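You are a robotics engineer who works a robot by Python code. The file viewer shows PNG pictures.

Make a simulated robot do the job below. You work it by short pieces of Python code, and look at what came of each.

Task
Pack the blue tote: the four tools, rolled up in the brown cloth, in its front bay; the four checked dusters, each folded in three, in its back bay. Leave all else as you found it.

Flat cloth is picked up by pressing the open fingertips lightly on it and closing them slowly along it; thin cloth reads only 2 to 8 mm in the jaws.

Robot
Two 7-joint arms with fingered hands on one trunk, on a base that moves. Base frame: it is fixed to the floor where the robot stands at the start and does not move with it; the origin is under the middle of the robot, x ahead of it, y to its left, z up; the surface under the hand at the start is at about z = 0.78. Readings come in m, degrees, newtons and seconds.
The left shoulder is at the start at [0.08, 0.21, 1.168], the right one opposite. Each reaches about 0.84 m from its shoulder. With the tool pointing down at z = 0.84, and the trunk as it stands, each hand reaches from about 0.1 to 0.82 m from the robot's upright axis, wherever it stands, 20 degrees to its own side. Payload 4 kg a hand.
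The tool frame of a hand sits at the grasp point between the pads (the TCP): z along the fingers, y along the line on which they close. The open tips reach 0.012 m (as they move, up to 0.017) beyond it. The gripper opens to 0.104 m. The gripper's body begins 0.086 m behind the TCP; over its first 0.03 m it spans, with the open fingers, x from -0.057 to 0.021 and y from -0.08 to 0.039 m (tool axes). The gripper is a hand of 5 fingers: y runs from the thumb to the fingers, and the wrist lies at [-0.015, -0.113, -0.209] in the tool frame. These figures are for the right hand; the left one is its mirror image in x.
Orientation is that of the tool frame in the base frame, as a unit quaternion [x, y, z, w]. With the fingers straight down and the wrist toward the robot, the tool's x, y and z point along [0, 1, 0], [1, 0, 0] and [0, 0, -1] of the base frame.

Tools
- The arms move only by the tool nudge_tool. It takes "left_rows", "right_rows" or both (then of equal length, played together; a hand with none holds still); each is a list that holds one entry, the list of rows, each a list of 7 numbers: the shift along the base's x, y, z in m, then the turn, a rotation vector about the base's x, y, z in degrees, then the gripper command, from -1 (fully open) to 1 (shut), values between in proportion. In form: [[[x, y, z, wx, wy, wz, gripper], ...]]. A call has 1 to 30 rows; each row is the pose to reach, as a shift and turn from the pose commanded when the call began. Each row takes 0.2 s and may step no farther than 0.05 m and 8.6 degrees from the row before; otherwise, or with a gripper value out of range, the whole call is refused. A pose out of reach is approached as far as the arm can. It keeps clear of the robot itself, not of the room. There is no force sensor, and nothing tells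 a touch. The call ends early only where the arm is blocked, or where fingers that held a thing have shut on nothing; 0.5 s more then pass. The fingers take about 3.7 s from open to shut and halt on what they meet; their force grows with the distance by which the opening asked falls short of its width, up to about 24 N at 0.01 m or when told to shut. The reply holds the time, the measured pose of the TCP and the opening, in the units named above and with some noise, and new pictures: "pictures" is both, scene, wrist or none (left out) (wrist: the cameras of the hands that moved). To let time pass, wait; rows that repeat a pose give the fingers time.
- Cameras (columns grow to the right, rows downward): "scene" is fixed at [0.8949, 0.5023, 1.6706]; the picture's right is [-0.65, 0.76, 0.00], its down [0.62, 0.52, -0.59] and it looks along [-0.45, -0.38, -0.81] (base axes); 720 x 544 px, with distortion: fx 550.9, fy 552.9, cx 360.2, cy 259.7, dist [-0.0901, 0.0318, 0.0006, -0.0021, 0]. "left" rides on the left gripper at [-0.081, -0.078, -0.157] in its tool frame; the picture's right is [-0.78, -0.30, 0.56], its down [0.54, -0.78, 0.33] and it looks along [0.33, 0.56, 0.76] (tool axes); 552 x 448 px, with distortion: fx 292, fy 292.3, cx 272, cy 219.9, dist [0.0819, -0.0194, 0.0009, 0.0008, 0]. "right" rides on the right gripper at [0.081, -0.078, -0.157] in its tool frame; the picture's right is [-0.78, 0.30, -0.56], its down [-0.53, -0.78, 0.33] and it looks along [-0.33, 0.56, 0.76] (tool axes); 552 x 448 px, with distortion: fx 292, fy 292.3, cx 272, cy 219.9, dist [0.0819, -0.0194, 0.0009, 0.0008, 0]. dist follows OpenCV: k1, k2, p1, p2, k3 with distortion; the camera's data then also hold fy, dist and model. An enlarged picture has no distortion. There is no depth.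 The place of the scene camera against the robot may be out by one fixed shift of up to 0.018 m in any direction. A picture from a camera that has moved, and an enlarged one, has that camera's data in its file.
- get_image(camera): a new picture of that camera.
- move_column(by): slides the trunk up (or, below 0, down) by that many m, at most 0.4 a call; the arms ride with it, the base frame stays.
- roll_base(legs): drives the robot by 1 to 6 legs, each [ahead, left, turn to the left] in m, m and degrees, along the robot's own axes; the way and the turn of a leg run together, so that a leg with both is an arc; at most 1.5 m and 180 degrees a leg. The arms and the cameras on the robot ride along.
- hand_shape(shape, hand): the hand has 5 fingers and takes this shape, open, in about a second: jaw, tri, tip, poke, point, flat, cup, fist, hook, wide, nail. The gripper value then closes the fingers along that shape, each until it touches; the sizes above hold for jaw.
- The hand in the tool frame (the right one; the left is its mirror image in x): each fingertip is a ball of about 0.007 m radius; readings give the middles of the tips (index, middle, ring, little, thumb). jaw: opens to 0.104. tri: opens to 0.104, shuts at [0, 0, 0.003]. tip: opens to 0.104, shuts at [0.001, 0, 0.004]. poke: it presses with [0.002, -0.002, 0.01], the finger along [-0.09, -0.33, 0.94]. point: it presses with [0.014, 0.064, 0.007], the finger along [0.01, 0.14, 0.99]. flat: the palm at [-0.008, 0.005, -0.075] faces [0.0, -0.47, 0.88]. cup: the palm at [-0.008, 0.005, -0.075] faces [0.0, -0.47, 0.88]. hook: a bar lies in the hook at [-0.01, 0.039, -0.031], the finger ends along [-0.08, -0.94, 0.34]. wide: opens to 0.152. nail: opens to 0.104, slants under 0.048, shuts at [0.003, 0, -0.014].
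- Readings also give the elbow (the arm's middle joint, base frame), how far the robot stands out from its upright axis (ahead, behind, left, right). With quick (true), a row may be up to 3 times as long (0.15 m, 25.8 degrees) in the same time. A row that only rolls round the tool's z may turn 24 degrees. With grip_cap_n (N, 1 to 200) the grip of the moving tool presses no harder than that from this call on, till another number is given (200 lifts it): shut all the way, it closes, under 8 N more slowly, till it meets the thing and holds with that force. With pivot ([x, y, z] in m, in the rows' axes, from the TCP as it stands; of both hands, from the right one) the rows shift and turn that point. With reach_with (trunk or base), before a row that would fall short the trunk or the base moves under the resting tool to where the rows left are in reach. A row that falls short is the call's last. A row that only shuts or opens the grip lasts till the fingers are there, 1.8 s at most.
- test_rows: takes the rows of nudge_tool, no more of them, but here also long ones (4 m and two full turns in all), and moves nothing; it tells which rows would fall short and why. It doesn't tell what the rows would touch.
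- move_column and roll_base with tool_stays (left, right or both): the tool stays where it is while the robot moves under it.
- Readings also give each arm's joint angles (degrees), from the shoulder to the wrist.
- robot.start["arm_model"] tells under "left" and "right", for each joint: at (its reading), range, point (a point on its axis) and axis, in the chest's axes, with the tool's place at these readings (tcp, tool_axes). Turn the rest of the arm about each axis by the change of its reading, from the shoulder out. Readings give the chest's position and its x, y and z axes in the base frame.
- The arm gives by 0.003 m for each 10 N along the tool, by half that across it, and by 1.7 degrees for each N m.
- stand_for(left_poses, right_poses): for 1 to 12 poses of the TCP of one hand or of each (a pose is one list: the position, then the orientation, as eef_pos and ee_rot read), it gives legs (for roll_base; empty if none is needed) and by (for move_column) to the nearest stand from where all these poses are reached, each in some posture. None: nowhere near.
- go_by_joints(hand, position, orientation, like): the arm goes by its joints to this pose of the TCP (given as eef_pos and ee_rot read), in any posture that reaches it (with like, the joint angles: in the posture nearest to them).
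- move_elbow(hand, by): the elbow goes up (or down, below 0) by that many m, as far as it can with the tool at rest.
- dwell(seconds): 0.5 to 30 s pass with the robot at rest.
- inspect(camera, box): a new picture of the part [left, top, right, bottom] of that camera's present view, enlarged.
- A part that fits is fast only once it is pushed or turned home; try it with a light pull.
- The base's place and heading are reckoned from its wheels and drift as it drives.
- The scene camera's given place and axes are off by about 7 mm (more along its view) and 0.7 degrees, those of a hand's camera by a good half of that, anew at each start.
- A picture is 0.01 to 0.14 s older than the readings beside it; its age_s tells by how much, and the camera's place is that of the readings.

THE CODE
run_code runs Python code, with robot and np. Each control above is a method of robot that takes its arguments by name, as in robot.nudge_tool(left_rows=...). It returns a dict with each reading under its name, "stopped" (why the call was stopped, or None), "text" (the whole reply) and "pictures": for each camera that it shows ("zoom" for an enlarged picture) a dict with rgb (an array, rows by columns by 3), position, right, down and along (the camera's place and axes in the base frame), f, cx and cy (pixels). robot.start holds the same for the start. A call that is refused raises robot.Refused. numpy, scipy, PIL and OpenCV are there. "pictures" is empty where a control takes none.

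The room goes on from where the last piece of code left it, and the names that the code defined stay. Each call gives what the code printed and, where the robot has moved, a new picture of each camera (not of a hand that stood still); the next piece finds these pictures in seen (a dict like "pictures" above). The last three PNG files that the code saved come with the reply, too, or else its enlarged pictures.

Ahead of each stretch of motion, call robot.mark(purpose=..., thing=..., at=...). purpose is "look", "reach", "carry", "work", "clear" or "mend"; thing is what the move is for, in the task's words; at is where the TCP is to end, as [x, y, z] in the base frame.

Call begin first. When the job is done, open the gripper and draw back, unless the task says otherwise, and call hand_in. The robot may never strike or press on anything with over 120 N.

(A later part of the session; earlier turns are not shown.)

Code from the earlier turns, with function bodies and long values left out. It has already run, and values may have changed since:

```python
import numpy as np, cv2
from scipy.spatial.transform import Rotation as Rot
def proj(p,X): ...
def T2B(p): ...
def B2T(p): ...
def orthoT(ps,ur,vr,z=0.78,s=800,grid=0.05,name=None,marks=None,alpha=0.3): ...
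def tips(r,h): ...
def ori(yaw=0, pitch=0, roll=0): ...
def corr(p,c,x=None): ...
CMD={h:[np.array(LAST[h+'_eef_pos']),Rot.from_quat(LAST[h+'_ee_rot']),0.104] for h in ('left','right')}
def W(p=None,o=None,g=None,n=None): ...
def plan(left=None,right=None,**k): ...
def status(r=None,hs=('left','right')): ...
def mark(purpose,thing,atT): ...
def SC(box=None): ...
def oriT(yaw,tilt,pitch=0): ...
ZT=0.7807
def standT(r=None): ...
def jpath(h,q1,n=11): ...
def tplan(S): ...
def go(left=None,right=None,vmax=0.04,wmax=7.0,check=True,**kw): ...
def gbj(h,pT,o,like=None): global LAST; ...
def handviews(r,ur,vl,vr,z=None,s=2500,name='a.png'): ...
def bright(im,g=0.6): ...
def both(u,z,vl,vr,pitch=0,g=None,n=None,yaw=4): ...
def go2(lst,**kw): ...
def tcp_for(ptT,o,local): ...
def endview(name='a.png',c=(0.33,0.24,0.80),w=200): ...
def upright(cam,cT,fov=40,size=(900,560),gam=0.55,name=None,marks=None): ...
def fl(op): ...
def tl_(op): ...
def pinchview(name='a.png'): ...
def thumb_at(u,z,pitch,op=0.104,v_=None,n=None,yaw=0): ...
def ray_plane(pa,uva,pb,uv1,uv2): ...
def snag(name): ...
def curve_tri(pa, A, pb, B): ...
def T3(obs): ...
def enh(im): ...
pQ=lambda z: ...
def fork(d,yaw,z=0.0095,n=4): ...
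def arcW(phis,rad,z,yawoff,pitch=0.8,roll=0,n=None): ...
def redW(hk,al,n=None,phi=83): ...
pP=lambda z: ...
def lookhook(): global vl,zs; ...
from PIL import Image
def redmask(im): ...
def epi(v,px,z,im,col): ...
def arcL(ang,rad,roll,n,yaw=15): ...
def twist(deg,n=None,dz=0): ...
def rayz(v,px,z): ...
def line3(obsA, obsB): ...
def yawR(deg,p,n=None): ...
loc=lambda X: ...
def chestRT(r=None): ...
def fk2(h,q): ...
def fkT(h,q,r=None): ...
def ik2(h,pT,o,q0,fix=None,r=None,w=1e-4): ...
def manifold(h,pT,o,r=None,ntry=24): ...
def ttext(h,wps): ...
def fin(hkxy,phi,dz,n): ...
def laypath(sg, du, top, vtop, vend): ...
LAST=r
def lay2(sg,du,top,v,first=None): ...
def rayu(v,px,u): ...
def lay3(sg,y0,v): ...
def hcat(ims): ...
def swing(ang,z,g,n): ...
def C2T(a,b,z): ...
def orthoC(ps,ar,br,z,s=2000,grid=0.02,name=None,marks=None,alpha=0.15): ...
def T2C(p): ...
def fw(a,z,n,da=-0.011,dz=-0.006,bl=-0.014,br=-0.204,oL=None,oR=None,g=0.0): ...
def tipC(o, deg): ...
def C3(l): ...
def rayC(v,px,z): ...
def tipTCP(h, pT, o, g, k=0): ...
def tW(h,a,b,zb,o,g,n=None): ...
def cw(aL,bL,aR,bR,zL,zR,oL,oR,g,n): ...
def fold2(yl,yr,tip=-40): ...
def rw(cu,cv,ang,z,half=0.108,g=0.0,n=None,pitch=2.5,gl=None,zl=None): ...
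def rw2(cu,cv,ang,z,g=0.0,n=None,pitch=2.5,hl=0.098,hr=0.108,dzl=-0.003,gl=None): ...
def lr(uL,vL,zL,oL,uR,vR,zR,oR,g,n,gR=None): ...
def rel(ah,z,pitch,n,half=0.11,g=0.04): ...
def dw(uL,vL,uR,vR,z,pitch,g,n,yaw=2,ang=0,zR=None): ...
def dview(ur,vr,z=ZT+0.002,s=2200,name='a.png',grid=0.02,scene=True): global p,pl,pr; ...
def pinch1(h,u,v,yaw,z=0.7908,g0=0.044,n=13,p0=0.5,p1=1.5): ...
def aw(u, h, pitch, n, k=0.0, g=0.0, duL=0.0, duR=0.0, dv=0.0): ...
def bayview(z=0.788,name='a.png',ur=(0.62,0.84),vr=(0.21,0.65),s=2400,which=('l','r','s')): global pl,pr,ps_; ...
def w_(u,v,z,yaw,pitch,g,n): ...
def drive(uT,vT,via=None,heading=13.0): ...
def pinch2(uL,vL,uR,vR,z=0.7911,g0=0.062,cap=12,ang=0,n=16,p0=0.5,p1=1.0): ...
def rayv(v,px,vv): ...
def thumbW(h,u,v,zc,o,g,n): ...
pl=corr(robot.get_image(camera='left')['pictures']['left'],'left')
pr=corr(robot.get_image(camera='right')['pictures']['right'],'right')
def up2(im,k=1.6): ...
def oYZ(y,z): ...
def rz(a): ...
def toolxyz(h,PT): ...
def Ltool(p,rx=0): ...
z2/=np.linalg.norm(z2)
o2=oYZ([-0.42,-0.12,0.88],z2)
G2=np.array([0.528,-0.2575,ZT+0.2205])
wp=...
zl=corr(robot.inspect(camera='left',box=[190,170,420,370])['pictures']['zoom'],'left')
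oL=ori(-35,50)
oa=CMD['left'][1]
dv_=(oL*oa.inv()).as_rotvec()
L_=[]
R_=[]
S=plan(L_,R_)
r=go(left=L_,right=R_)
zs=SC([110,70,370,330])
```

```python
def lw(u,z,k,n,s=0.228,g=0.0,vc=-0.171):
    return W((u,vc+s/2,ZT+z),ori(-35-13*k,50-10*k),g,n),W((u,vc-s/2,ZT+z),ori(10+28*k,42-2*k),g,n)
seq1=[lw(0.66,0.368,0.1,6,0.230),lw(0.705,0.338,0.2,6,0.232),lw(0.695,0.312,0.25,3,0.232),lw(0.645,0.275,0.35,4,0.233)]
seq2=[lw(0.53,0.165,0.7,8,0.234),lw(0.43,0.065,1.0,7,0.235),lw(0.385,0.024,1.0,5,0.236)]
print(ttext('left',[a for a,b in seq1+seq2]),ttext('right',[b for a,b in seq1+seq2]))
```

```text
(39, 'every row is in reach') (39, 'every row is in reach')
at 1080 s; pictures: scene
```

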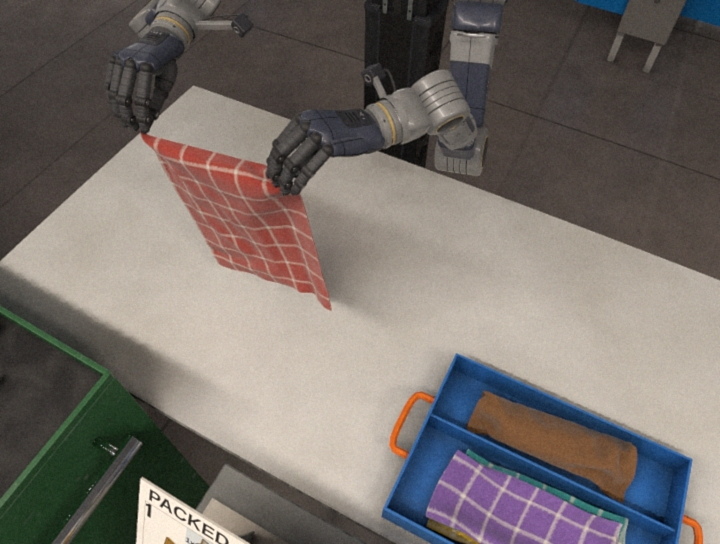

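```python
mark('work','red duster',(0.385,-0.171,ZT+0.024))
r=go2(seq1+[lw(0.61,0.24,0.45,3,0.233)]); status(r)
zs=SC([110,150,370,410]); Image.fromarray(cv2.resize(bright(zs['rgb'],0.7),None,fx=1.5,fy=1.5,interpolation=cv2.INTER_CUBIC)).save('a.png')
orthoT([zs],(0.52,0.80),(-0.36,0.02),z=ZT+0.002,s=2200,grid=0.02,alpha=0.15,name='b.png');
```

```text
left T [ 0.61   -0.0538  1.0212] err mm [0.  0.7 0.5] deg 0.2 op 0.0059 q [ 21.  25. -14.  88.  69. -54. -56.] elb [0.17 0.08 0.96] tipz [0.245  0.2443 0.2431 0.2531 0.2383]
right T [ 0.6099 -0.287   1.0214] err mm [-0.1  0.5  0.7] deg 0.3 op 0.0048 q [ 55.  46. -81.  99.  18. -27.  28.] elb [ 0.18 -0.56  1.03] tipz [0.2428 0.2437 0.2441 0.2526 0.241 ]
left T [ 0.61   -0.0538  1.0212] err mm [0.  0.7 0.5] deg 0.2 op 0.0059 q [ 21.  25. -14.  88.  69. -54. -56.] elb [0.17 0.08 0.96] tipz [0.245  0.2443 0.2431 0.2531 0.2383]
right T [ 0.6099 -0.287   1.0214] err mm [-0.1  0.5  0.7] deg 0.3 op 0.0048 q [ 55.  46. -81.  99.  18. -27.  28.] elb [ 0.18 -0.56  1.03] tipz [0.2428 0.2437 0.2441 0.2526 0.241 ]
at 1085 s; pictures: scene, right, left, a.png, b.png
```

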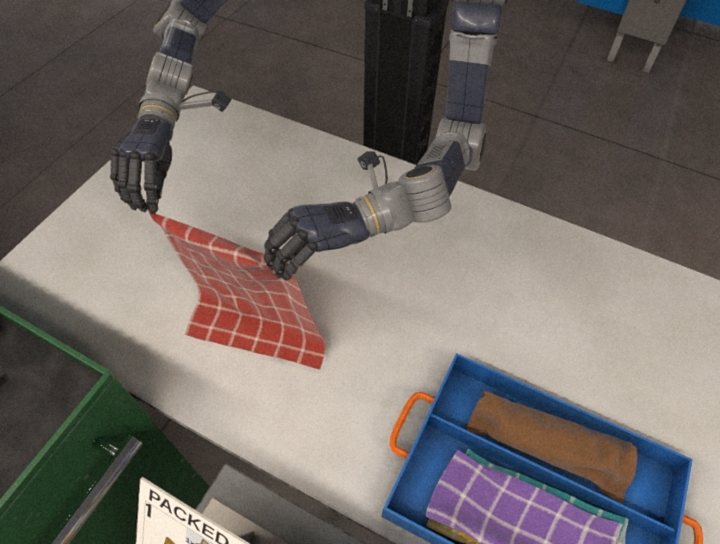

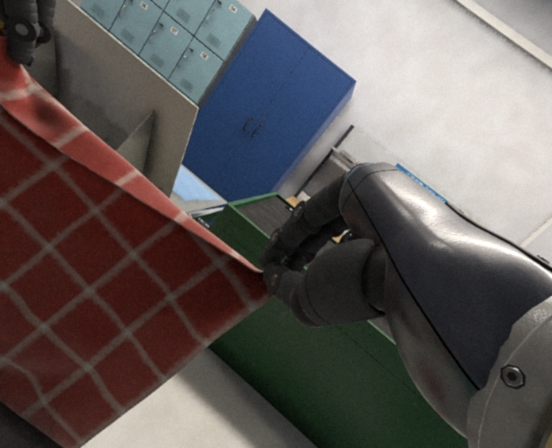

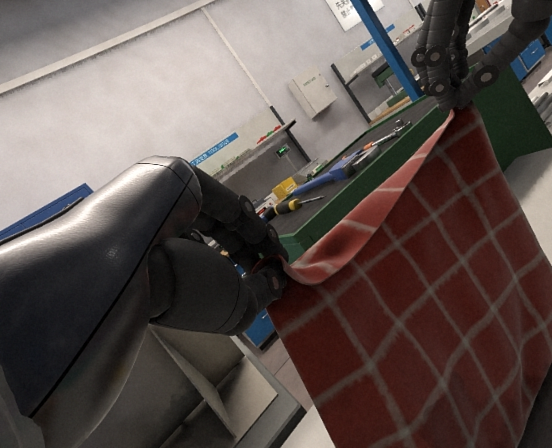

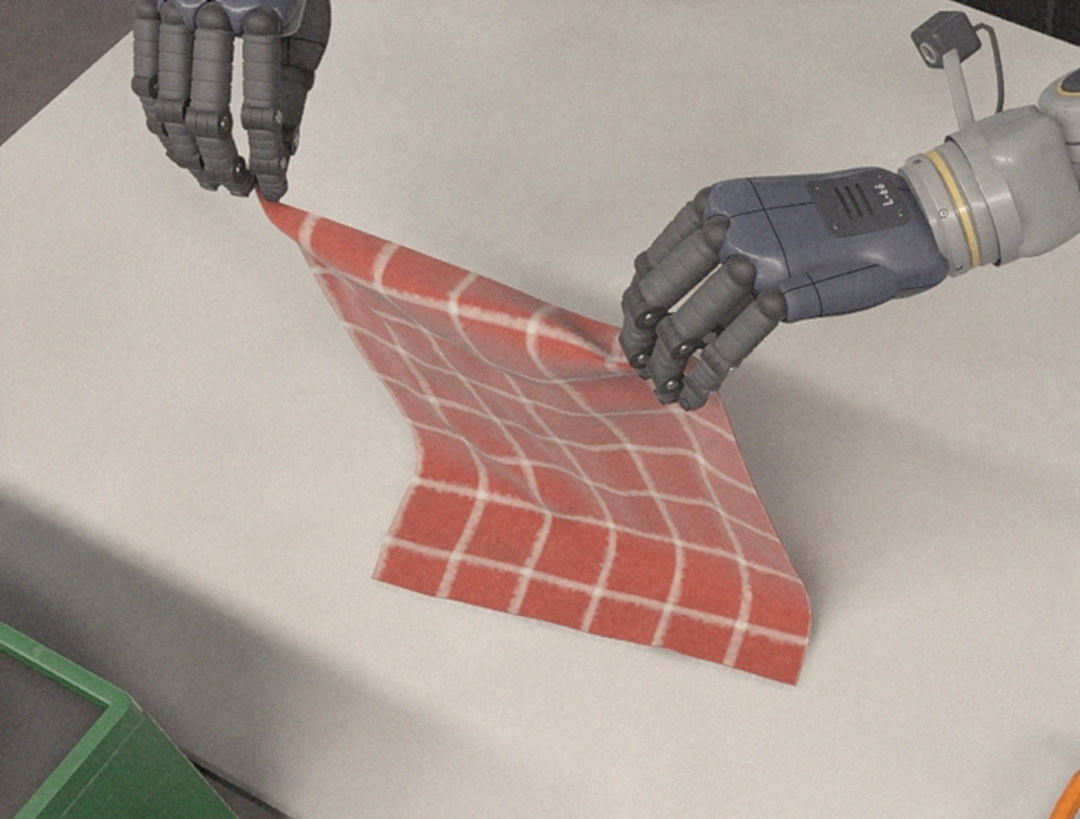

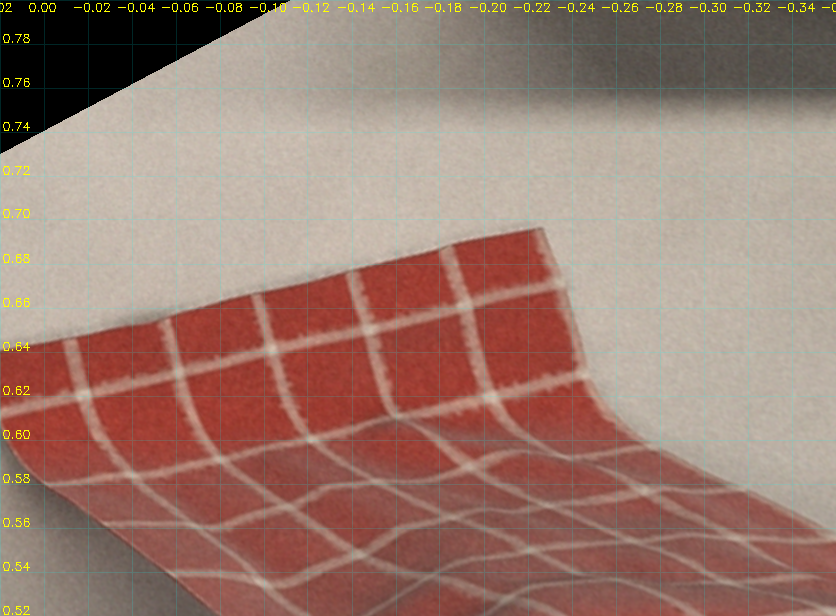

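```python
def lw2(uL,vL,uR,vR,z,k,n,g=0.0): return W((uL,vL,ZT+z),ori(-41+k,45.5-5.5*k),g,n),W((uR,vR,ZT+z),ori(22.6+22*k,41-k),g,n)
seq=[lw2(0.505,-0.052,0.528,-0.286,0.165,0.45,7),lw2(0.395,-0.050,0.430,-0.286,0.068,0.9,7),lw2(0.342,-0.049,0.381,-0.286,0.022,1.0,6)]
print(ttext('left',[a for a,b in seq]),ttext('right',[b for a,b in seq]))
r=go2(seq); status(r)
zs=SC([110,130,400,400]); Image.fromarray(cv2.resize(bright(zs['rgb'],0.7),None,fx=1.5,fy=1.5,interpolation=cv2.INTER_CUBIC)).save('a.png')
orthoT([zs],(0.28,0.74),(-0.36,0.08),z=ZT+0.002,s=1800,grid=0.02,alpha=0.15,name='b.png'); pinchview('c.png')
```

```text
(20, 'every row is in reach') (20, 'every row is in reach')
left T [ 0.3411 -0.0482  0.8037] err mm [-0.9  0.8  1. ] deg 0.2 op 0.0059 q [  23.  -29.    4.   97.   88.  -64. -108.] elb [-0.07 -0.02  0.98] tipz [0.0266 0.0268 0.0255 0.0362 0.021 ]
right T [ 0.381  -0.2851  0.8029] err mm [0.  0.9 0.2] deg 0.3 op 0.0048 q [  94.   49. -143.   92.   18.   24.   13.] elb [ 0.04 -0.62  1.05] tipz [0.0242 0.025  0.0254 0.034  0.0225]
left T [ 0.3411 -0.0482  0.8037] err mm [-0.9  0.8  1. ] deg 0.2 op 0.0059 q [  23.  -29.    4.   97.   88.  -64. -108.] elb [-0.07 -0.02  0.98] tipz [0.0266 0.0268 0.0255 0.0362 0.021 ]
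right T [ 0.381  -0.2851  0.8029] err mm [0.  0.9 0.2] deg 0.3 op 0.0048 q [  94.   49. -143.   92.   18.   24.   13.] elb [ 0.04 -0.62  1.05] tipz [0.0242 0.025  0.0254 0.034  0.0225]
at 1091 s; pictures: scene, right, left, a.png, b.png, c.png
```

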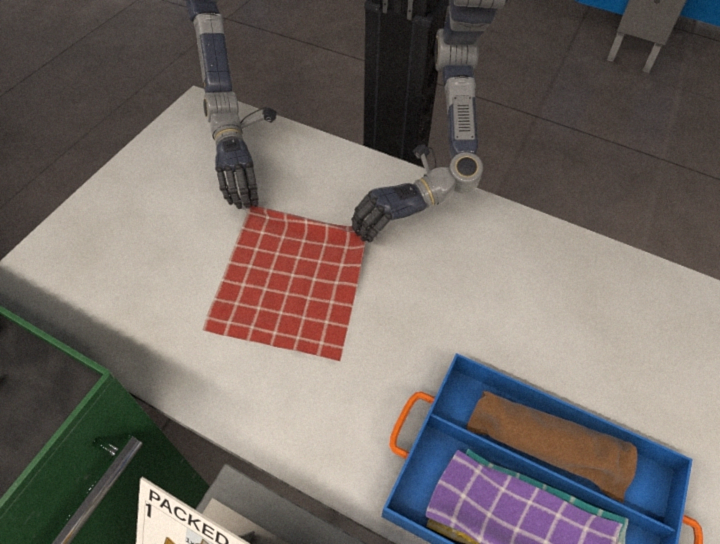

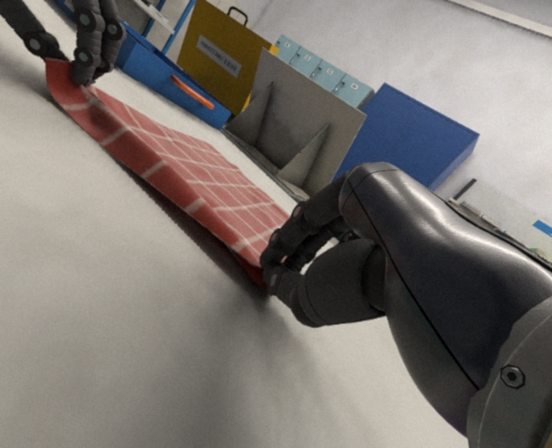

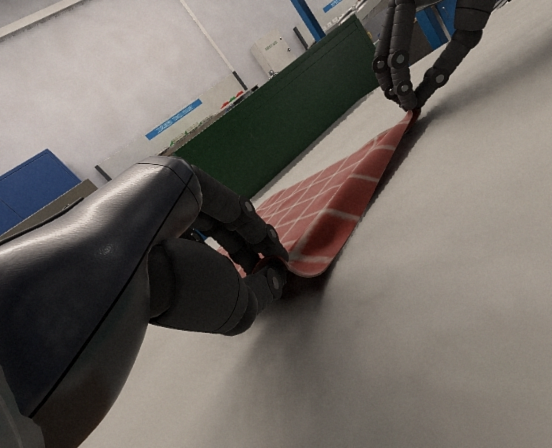

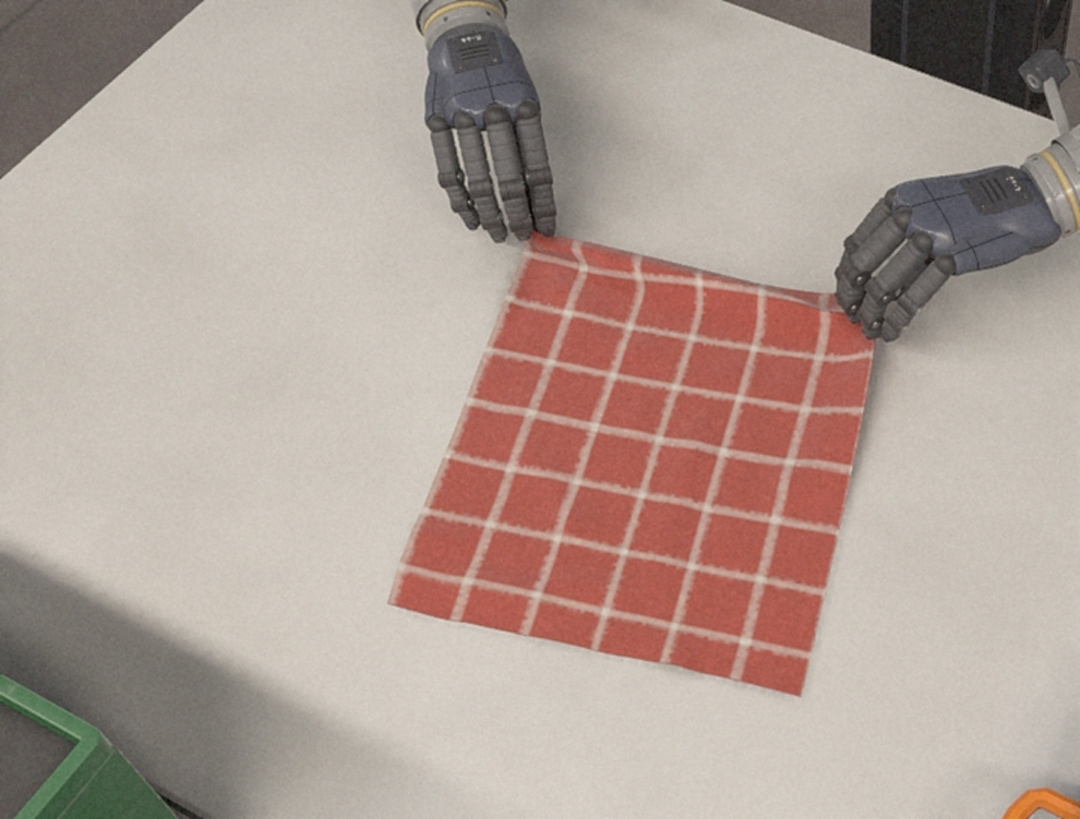

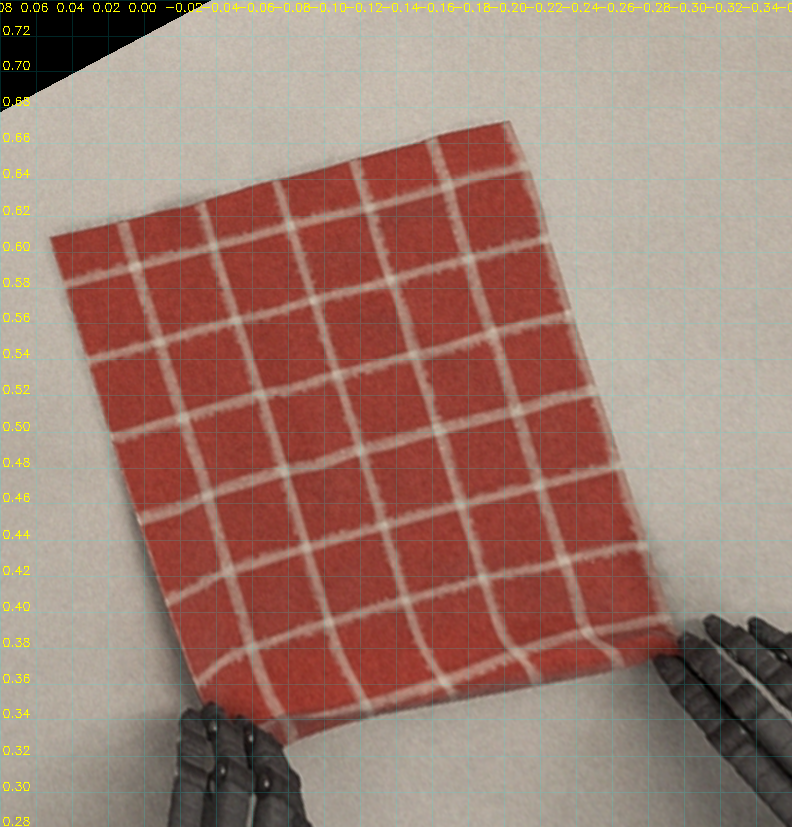

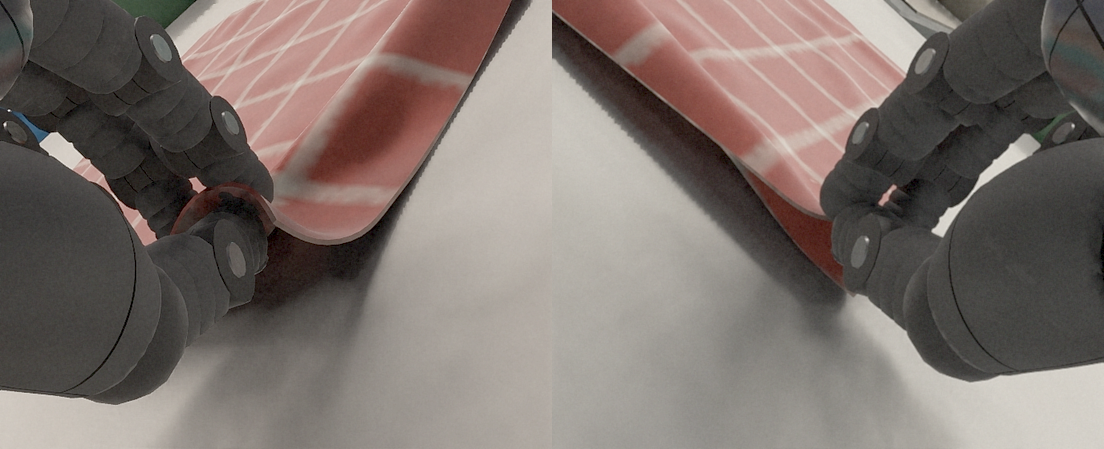

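```python
fL=np.array([np.cos(np.radians(-40)),np.sin(np.radians(-40))]); fR=np.array([np.cos(np.radians(44.6)),np.sin(np.radians(44.6))])
pL=np.array([0.347,-0.048]); pR=np.array([0.386,-0.285]); oL=CMD['left'][1]; oR=CMD['right'][1]
def tw(h,p,zc,o,g,n): return thumbW(h,p[0],p[1],zc,o,g,n)
L_=[W((pL[0],pL[1],ZT+0.018),oL,0.0,2),tw('left',pL-0.012*fL,0.0105,oL,0.022,5),tw('left',pL-0.045*fL,0.012,oL,0.037,4),W((0.345,-0.028,ZT+0.07),ori(-18,24),0.037,5),W((0.398,-0.037,ZT+0.055),ori(13,1.2),0.037,8)]
R_=[W((pR[0],pR[1],ZT+0.018),oR,0.0,2),tw('right',pR-0.012*fR,0.0105,oR,0.022,5),tw('right',pR-0.045*fR,0.012,oR,0.037,4),W((0.39,-0.292,ZT+0.07),ori(33,24),0.037,5),W((0.450,-0.250,ZT+0.055),ori(17,1.2),0.037,8)]
print(ttext('left',L_),ttext('right',R_))
nx=[dw(0.398,-0.037,0.45,-0.25,0.7914,1.2,0.037,3,ang=15),dw(0.585,-0.06,0.585,-0.28,ZT+0.325,13,0.0,12)]
print(ttext('left',L_+[a for a,b in nx]),ttext('right',R_+[b for a,b in nx]))
```

```text
(24, 'every row is in reach') (24, 'every row is in reach')
(39, 'left hand would fall short: row 28, 29, 30 (row 28: joint 5, 7 at its end (1 is at the shoulder); short by 0.01 m and 1.0 degrees; another posture of the arm reaches the last pose; with reach_with the robot looks for a place from which the rows are in reach)') (39, 'every row is in reach')
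at 1091 s; pictures: scene
```

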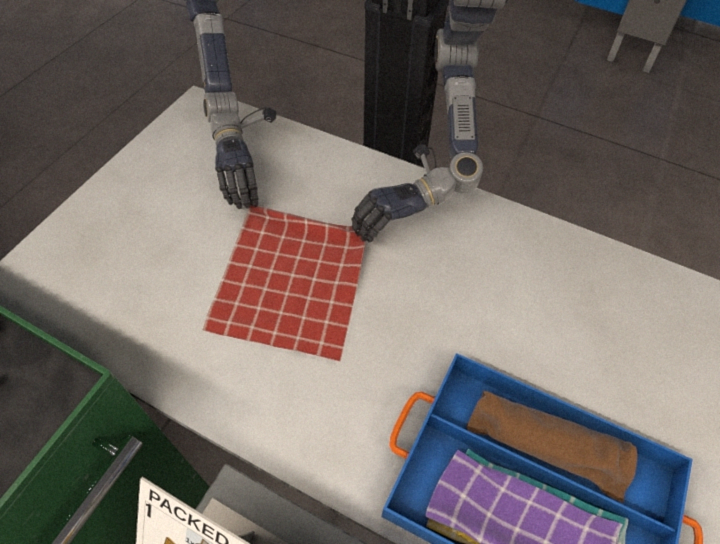

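```python
tail=[a for a,b in nx]
for name,mid in {'a':[W((0.35,-0.028,ZT+0.07),ori(-38,15),0.037,5),W((0.39,-0.035,ZT+0.075),ori(-20,0),0.037,5)],
                 'b':[W((0.36,-0.028,ZT+0.09),ori(-30,10),0.037,6),W((0.40,-0.035,ZT+0.09),ori(-5,-3),0.037,5)],
                 'c':[W((0.345,-0.028,ZT+0.07),ori(-18,24),0.037,5)]}.items():
    LL=L_[:3]+mid+[W((0.398,-0.037,ZT+0.055),ori(13,1.2),0.037,6)]
    print(name,ttext('left',LL),ttext('left',LL+tail))
    S=plan(left=LL+tail)['left']; q=np.array(LAST['left_joint angles'])
    for i,s in enumerate(S):
        q,e=ik2('left',B2T(s[0]),s[1],q)
        if i%4==0: print('   ',i,q.round())
```

```text
a (27, 'every row is in reach') (42, 'every row is in reach')
    0 [  23.  -28.    4.   96.   88.  -63. -108.]
    4 [  23.  -27.    4.   96.   88.  -63. -108.]
    8 [  23.  -29.    6.   98.   88.  -66. -107.]
    12 [ 21. -30.   7. 107.  77. -64. -96.]
    16 [ 18. -19.  -5. 120.  37. -70. -53.]
    20 [ 13.  -8. -17. 118.   8. -75. -16.]
    24 [ 10.  -9. -27. 116. -19. -72.  22.]
    28 [  9. -11. -28. 108. -25. -65.  34.]
    32 [  9.  -5. -28. 110. -22. -70.  31.]
    36 [  6.  23. -27. 110.  -9. -90.  24.]
    40 [  4.  48. -21.  99.   3. -97.  19.]
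b (28, 'every row is in reach') (43, 'every row is in reach')
    0 [  23.  -28.    4.   96.   88.  -63. -108.]
    4 [  23.  -27.    4.   96.   88.  -63. -108.]
    8 [  23.  -29.    6.   98.   88.  -66. -107.]
    12 [ 22. -31.   7. 107.  78. -64. -96.]
    16 [ 21. -20. -11. 124.  28. -69. -43.]
    20 [ 16.  -4. -24. 118.  -1. -80.  -1.]
    24 [ 12.  -6. -29. 117. -17. -78.  22.]
    28 [ 11. -10. -30. 111. -25. -69.  32.]
    32 [ 11.  -9. -30. 108. -24. -67.  32.]
    36 [  9.  15. -30. 112. -12. -85.  26.]
    40 [  5.  44. -24. 102.   2. -96.  21.]
c (22, 'every row is in reach') (37, 'left hand would fall short: row 28, 29, 30 (row 28: joint 5, 7 at its end (1 is at the shoulder); short by 0.049 m and 3.0 degrees; another posture of the arm reaches the last pose; with reach_with the robot looks for a place from which the rows are in reach)')
    0 [  23.  -28.    4.   96.   88.  -63. -108.]
    4 [  23.  -27.    4.   96.   88.  -63. -108.]
    8 [  23.  -29.    6.   98.   88.  -66. -107.]
    12 [  24.  -34.    5.  107.   83.  -60. -100.]
    16 [ 45. -43. -23. 122.  34. -43. -63.]
    20 [ 89. -64. -55. 115. -24. -40. -41.]
    24 [ 90. -60. -52. 106. -22. -35. -39.]
    28 [ 97. -66. -64. 111. -31. -42. -42.]
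    32 [107. -66. -95. 110. -45. -59. -33.]
    36 [ 107.  -66. -106.  107.  -48.  -49.  -29.]
at 1091 s; pictures: scene
```

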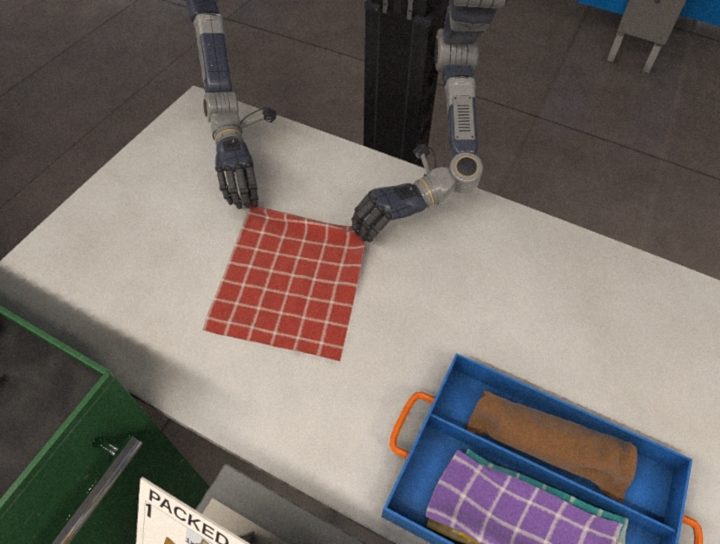

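```python
LL=L_[:3]+[W((0.35,-0.028,ZT+0.07),ori(-38,15),0.037,5),W((0.39,-0.032,ZT+0.075),ori(-20,0),0.037,5),W((0.398,-0.036,ZT+0.055),ori(13,1.2),0.037,6)]
RR=R_[:3]+[W((0.385,-0.298,ZT+0.07),ori(40,18),0.037,5),W((0.43,-0.272,ZT+0.075),ori(28,4),0.037,5),W((0.450,-0.251,ZT+0.055),ori(17,1.2),0.037,6)]
print(ttext('right',RR+[b for a,b in nx]))
mark('reach','red duster',(0.425,-0.143,0.7914))
r=go(left=LL,right=RR); status(r)
dview((0.26,0.72),(-0.34,0.10),s=1300)
zs=SC([150,150,400,400]); orthoT([zs],(0.26,0.72),(-0.34,0.10),z=ZT+0.002,s=1800,grid=0.02,alpha=0.15,name='b.png');
```

```text
(42, 'every row is in reach')
left T [ 0.3983 -0.0348  0.8368] err mm [0.3 1.2 1.1] deg 0.4 op 0.0363 q [  5.  -9. -25. 114. -24. -73.  33.] elb [0.01 0.05 0.94] tipz [0.0532 0.053  0.0568 0.0682 0.0532]
right T [ 0.451  -0.2501  0.8357] err mm [1.  0.9 0. ] deg 0.2 op 0.0352 q [  52.   41. -101.  103.   15.  -64.   43.] elb [ 0.18 -0.55  1.01] tipz [0.0515 0.0518 0.0558 0.0678 0.052 ]
left T [ 0.3983 -0.0348  0.8368] err mm [0.3 1.2 1.1] deg 0.4 op 0.0363 q [  5.  -9. -25. 114. -24. -73.  33.] elb [0.01 0.05 0.94] tipz [0.0532 0.053  0.0568 0.0682 0.0532]
right T [ 0.451  -0.2501  0.8357] err mm [1.  0.9 0. ] deg 0.2 op 0.0352 q [  52.   41. -101.  103.   15.  -64.   43.] elb [ 0.18 -0.55  1.01] tipz [0.0515 0.0518 0.0558 0.0678 0.052 ]
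at 1097 s; pictures: scene, right, left, a.png, b.png
```

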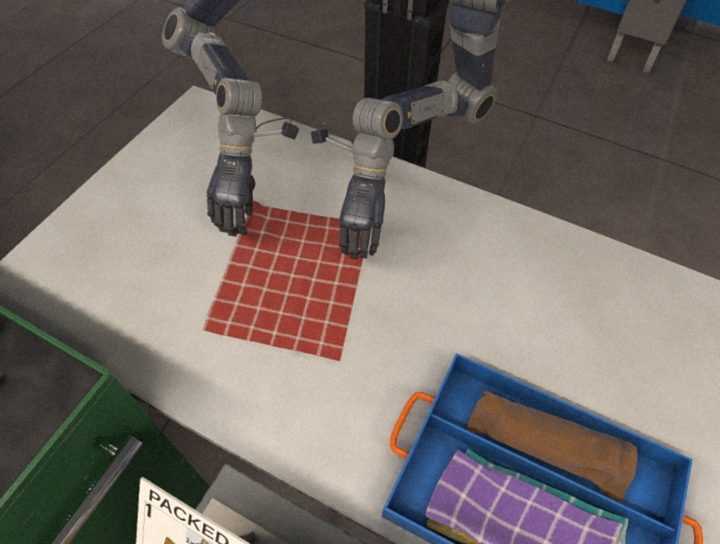

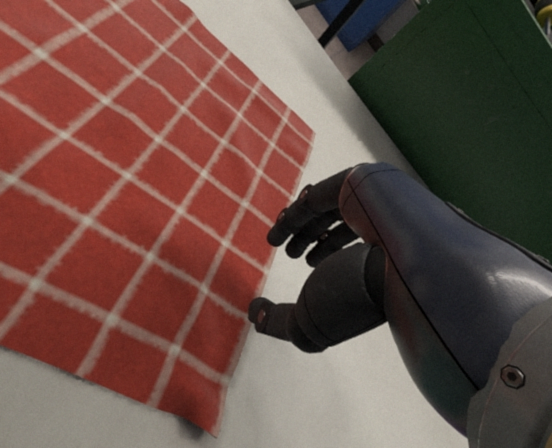

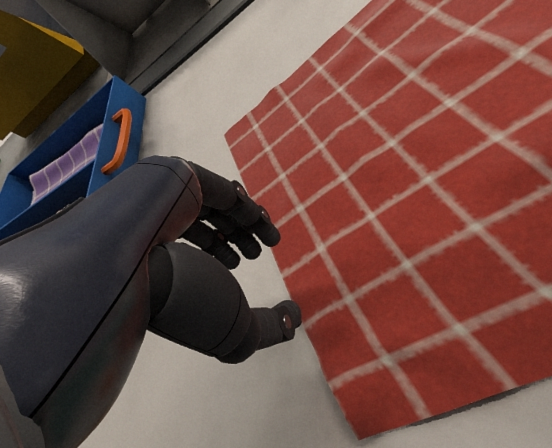

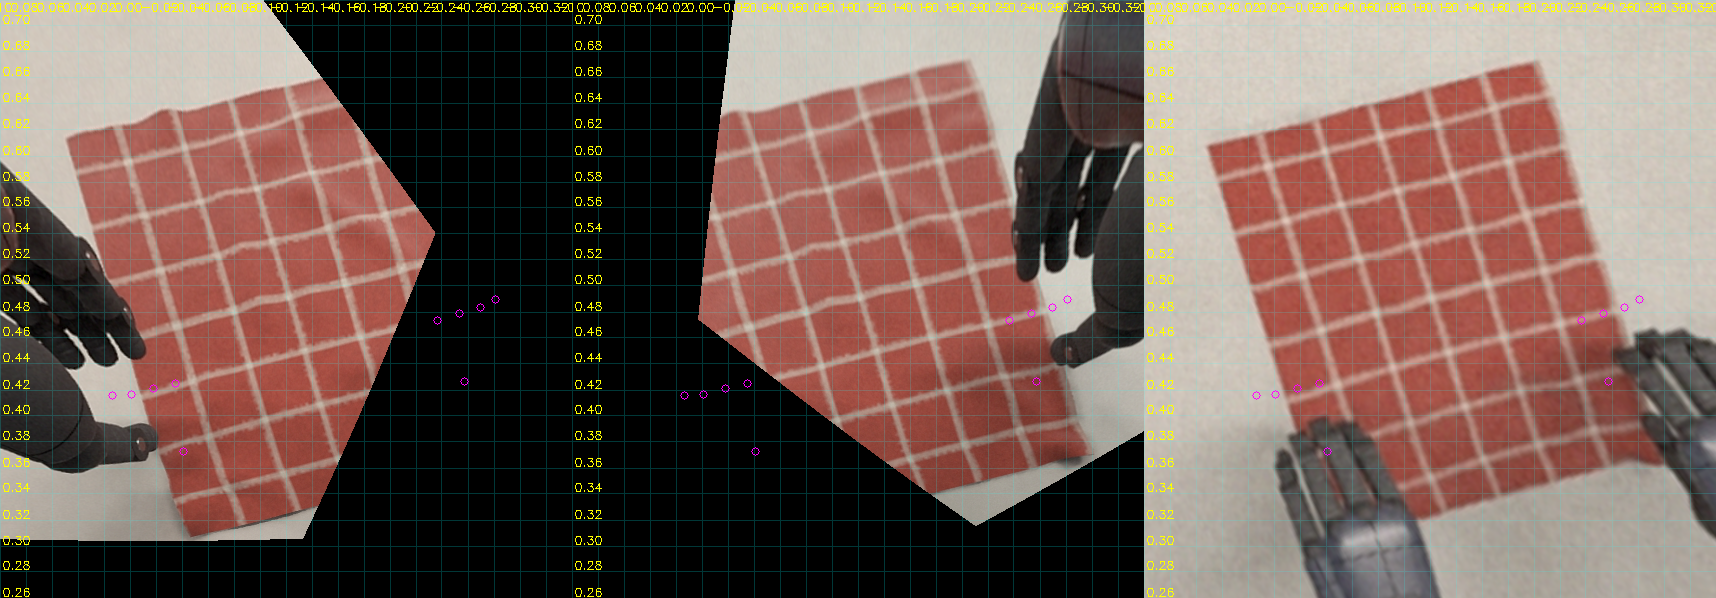

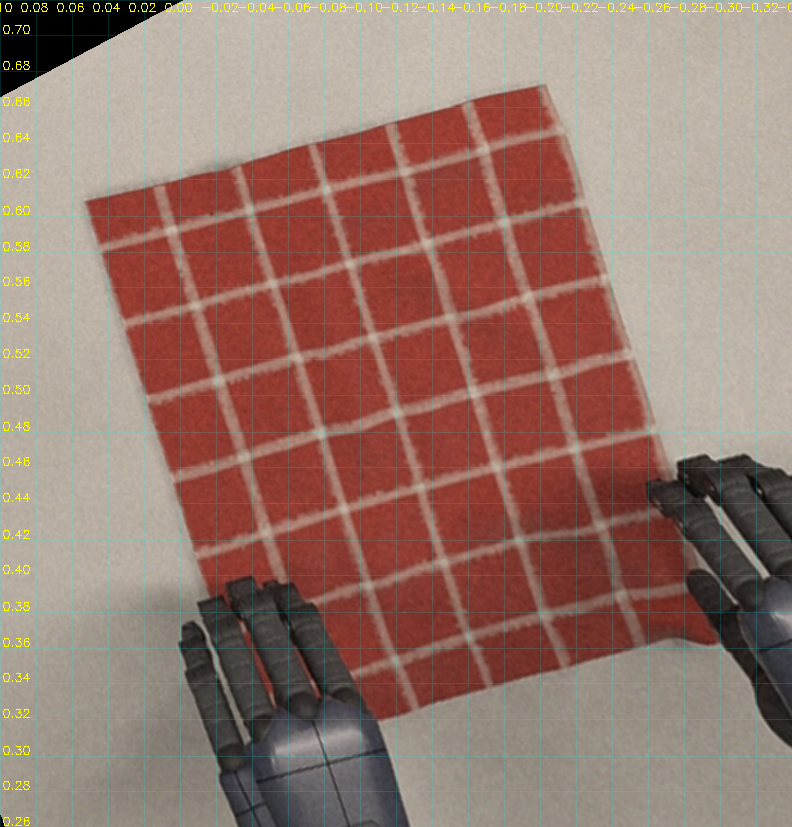

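```python
mk=np.vstack([B2T(tips(LAST,'left')),B2T(tips(LAST,'right')),[[0.4097,-0.0387,0],[0.462,-0.2484,0]]])
a=orthoT([pl],(0.28,0.48),(-0.12,0.04),z=ZT+0.002,s=4000,grid=0.02,alpha=0.15,marks=mk)
b=orthoT([pr],(0.33,0.53),(-0.33,-0.17),z=ZT+0.002,s=4000,grid=0.02,alpha=0.15,marks=mk)
Image.fromarray(bright(np.hstack([a,b]),0.75)).save('a.png')
```

```text
Traceback (most recent call last):
  File "code391", line 5, in <module>
    Image.fromarray(bright(np.hstack([a,b]),0.75)).save('a.png')
                           ~~~~~~~~~^^^^^^^
ValueError: all the input array dimensions except for the concatenation axis must match exactly, but along dimension 0, the array at index 0 has size 799 and the array at index 1 has size 800
at 1097 s; pictures: none, as the robot has not moved
```

```python
Image.fromarray(bright(hcat([a,b]),0.75)).save('a.png')
```

```text
at 1097 s; pictures: a.png
```

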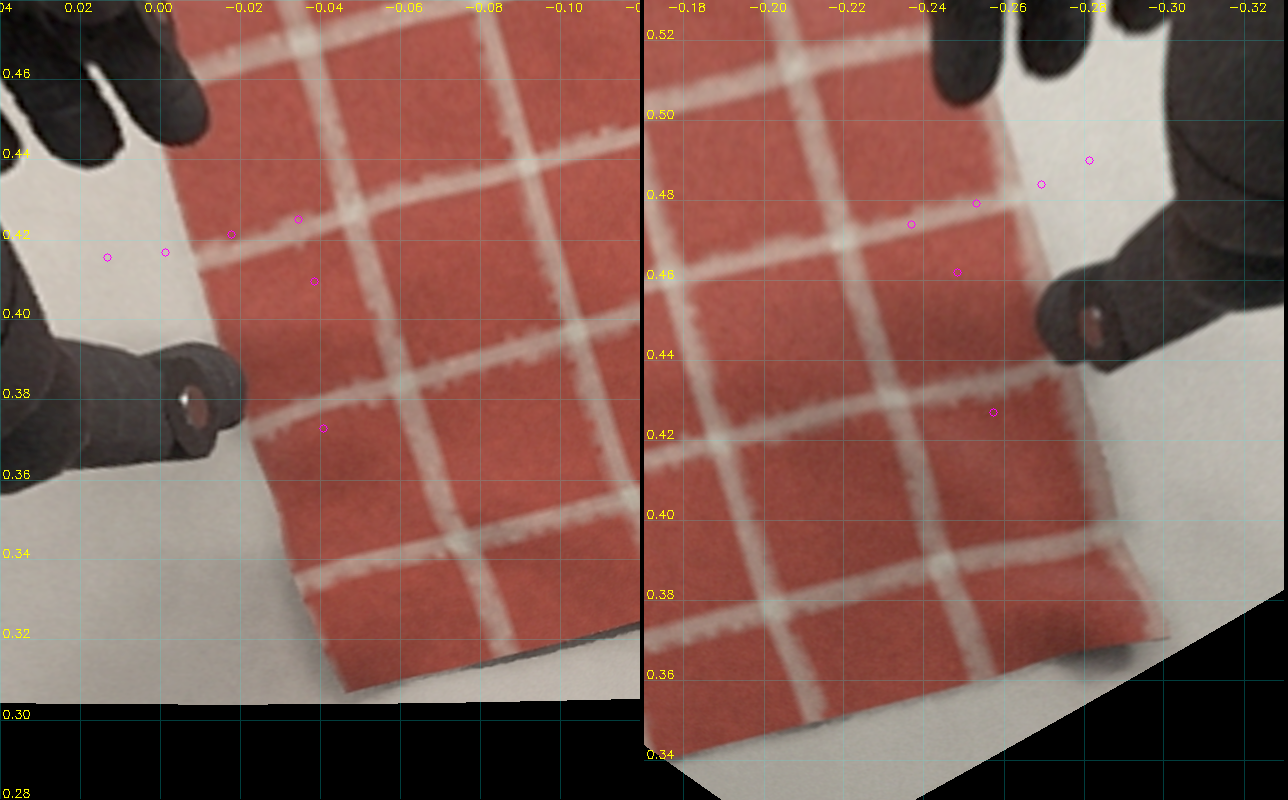

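```python
mark('reach','red duster',(0.435,-0.14,0.7914))
r=pinch2(0.4087,-0.0345,0.4615,-0.2465,z=0.7914,g0=0.037,n=12,p0=1.2,p1=2.8,ang=15); status(r)
pinchview('a.png')
```

```text
left T [ 0.4087 -0.0338  0.7926] err mm [-0.   0.7  1.2] deg 0.3 op 0.0052 q [  5. -10. -24. 106. -26. -62.  36.] elb [0.   0.04 0.95] tipz [0.0082 0.0095 0.012  0.0244 0.0096]
right T [ 0.4615 -0.2453  0.792 ] err mm [0.  1.2 0.6] deg 0.2 op 0.0067 q [  52.   37. -104.   95.    9.  -54.   44.] elb [ 0.17 -0.54  1.  ] tipz [0.0077 0.0089 0.0118 0.0231 0.0102]
left T [ 0.4087 -0.0338  0.7926] err mm [-0.   0.7  1.2] deg 0.3 op 0.0052 q [  5. -10. -24. 106. -26. -62.  36.] elb [0.   0.04 0.95] tipz [0.0082 0.0095 0.012  0.0244 0.0096]
right T [ 0.4615 -0.2453  0.792 ] err mm [0.  1.2 0.6] deg 0.2 op 0.0067 q [  52.   37. -104.   95.    9.  -54.   44.] elb [ 0.17 -0.54  1.  ] tipz [0.0077 0.0089 0.0118 0.0231 0.0102]
at 1103 s; pictures: scene, right, left, a.png
```

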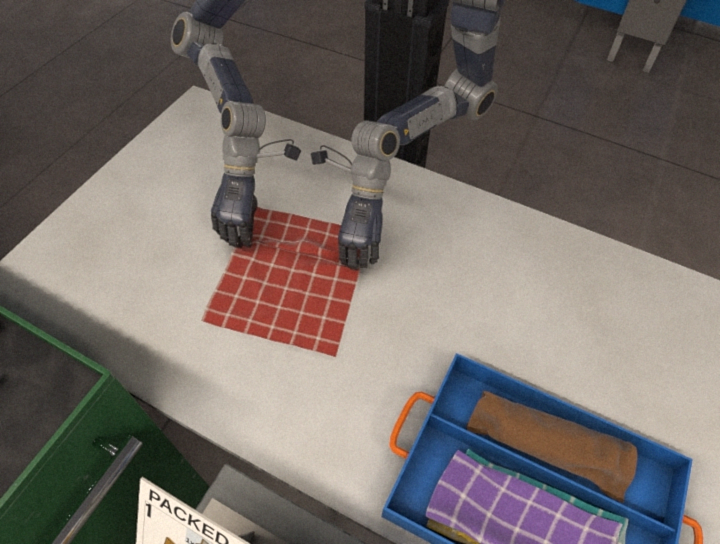

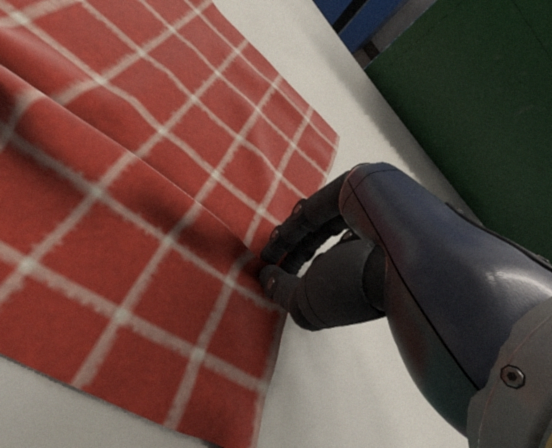

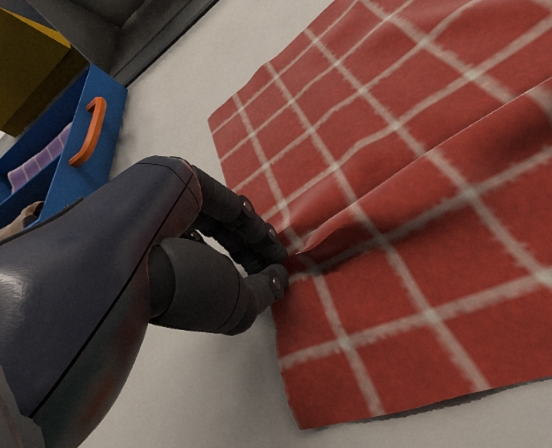

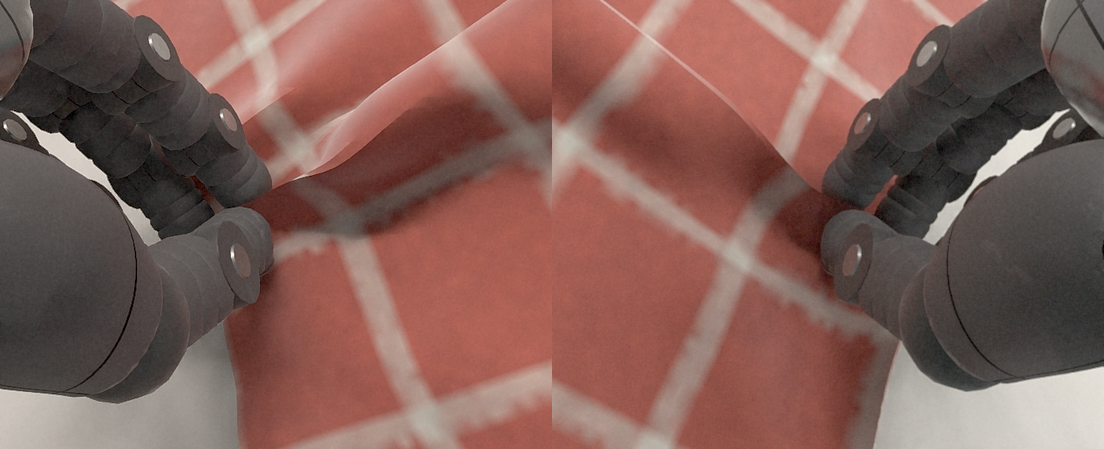

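```python
def cw(u,v,z,ang,pitch,n,s=0.2185,dzL=0.0,dzR=0.0):
    a=np.radians(ang); du,dv=-np.sin(a)*s/2,np.cos(a)*s/2
    return dw(u+du,v+dv,u-du,v-dv,ZT+z+dzL,pitch,0.0,n,ang=ang,zR=ZT+z+dzR)
seq=[cw(0.445,-0.138,0.045,14,4,3),cw(0.49,-0.126,0.12,14,7,4),cw(0.555,-0.118,0.21,12,10,5),cw(0.585,-0.145,0.285,5,13,5),cw(0.585,-0.169,0.325,0,13,6)]
print(ttext('left',[a for a,b in seq]),ttext('right',[b for a,b in seq]))
mark('carry','red duster',(0.585,-0.169,ZT+0.325))
r=go2(seq); status(r)
zs=SC([120,120,380,360]); Image.fromarray(cv2.resize(bright(zs['rgb'],0.7),None,fx=1.5,fy=1.5,interpolation=cv2.INTER_CUBIC)).save('a.png')
pl=corr(robot.get_image(camera='left')['pictures']['left'],'left'); pr=corr(robot.get_image(camera='right')['pictures']['right'],'right')
def planeU(p,u,vr,zr,s=2000):
    Wd=int((vr[1]-vr[0])*s); H=int((zr[1]-zr[0])*s)
    V,Z=np.meshgrid(vr[1]-(np.arange(Wd)+.5)/s,zr[1]-(np.arange(H)+.5)/s)
    uv=proj(p,T2B(np.c_[np.full(V.size,u),V.ravel(),Z.ravel()+ZT])).astype(np.float32)
    im=bright(cv2.remap(np.ascontiguousarray(p['rgb']),uv[:,0].reshape(H,Wd),uv[:,1].reshape(H,Wd),cv2.INTER_CUBIC),0.5)
    ov=im.copy()
    for g in np.arange(np.ceil(zr[0]/0.02)*0.02,zr[1],0.02): r_=int((zr[1]-g)*s); cv2.line(ov,(0,r_),(Wd,r_),(0,255,255),1); cv2.putText(im,'%.2f'%g,(2,r_-2),cv2.FONT_HERSHEY_SIMPLEX,0.4,(255,255,0),1)
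    for g in np.arange(np.ceil(vr[0]/0.04)*0.04,vr[1],0.04): c_=int((vr[1]-g)*s); cv2.line(ov,(c_,0),(c_,H),(0,255,255),1); cv2.putText(im,'%.2f'%g,(c_-16,11),cv2.FONT_HERSHEY_SIMPLEX,0.4,(255,255,0),1)
    return cv2.addWeighted(ov,0.2,im,0.8,0)
Image.fromarray(hcat([planeU(pl,0.572,(-0.33,0.0),(0.06,0.36)),planeU(pr,0.572,(-0.33,0.0),(0.06,0.36))])).save('b.png')
```

```text
(23, 'every row is in reach') (23, 'every row is in reach')
left T [ 0.5856 -0.0588  1.1053] err mm [ 0.6  0.9 -0.4] deg 0.5 op 0.0026 q [  2.  50. -18.  98.   2. -98.  17.] elb [0.29 0.05 1.03] tipz [0.3234 0.3232 0.3251 0.3372 0.3218]
right T [ 0.5863 -0.2776  1.1051] err mm [ 1.3  0.7 -0.6] deg 0.2 op 0.0063 q [ 29.  72. -62.  98.  33. -87.  48.] elb [ 0.31 -0.53  1.14] tipz [0.3226 0.3234 0.3257 0.3377 0.3226]
left T [ 0.5856 -0.0588  1.1053] err mm [ 0.6  0.9 -0.4] deg 0.5 op 0.0026 q [  2.  50. -18.  98.   2. -98.  17.] elb [0.29 0.05 1.03] tipz [0.3234 0.3232 0.3251 0.3372 0.3218]
right T [ 0.5863 -0.2776  1.1051] err mm [ 1.3  0.7 -0.6] deg 0.2 op 0.0063 q [ 29.  72. -62.  98.  33. -87.  48.] elb [ 0.31 -0.53  1.14] tipz [0.3226 0.3234 0.3257 0.3377 0.3226]
at 1108 s; pictures: scene, right, left, a.png, b.png
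```

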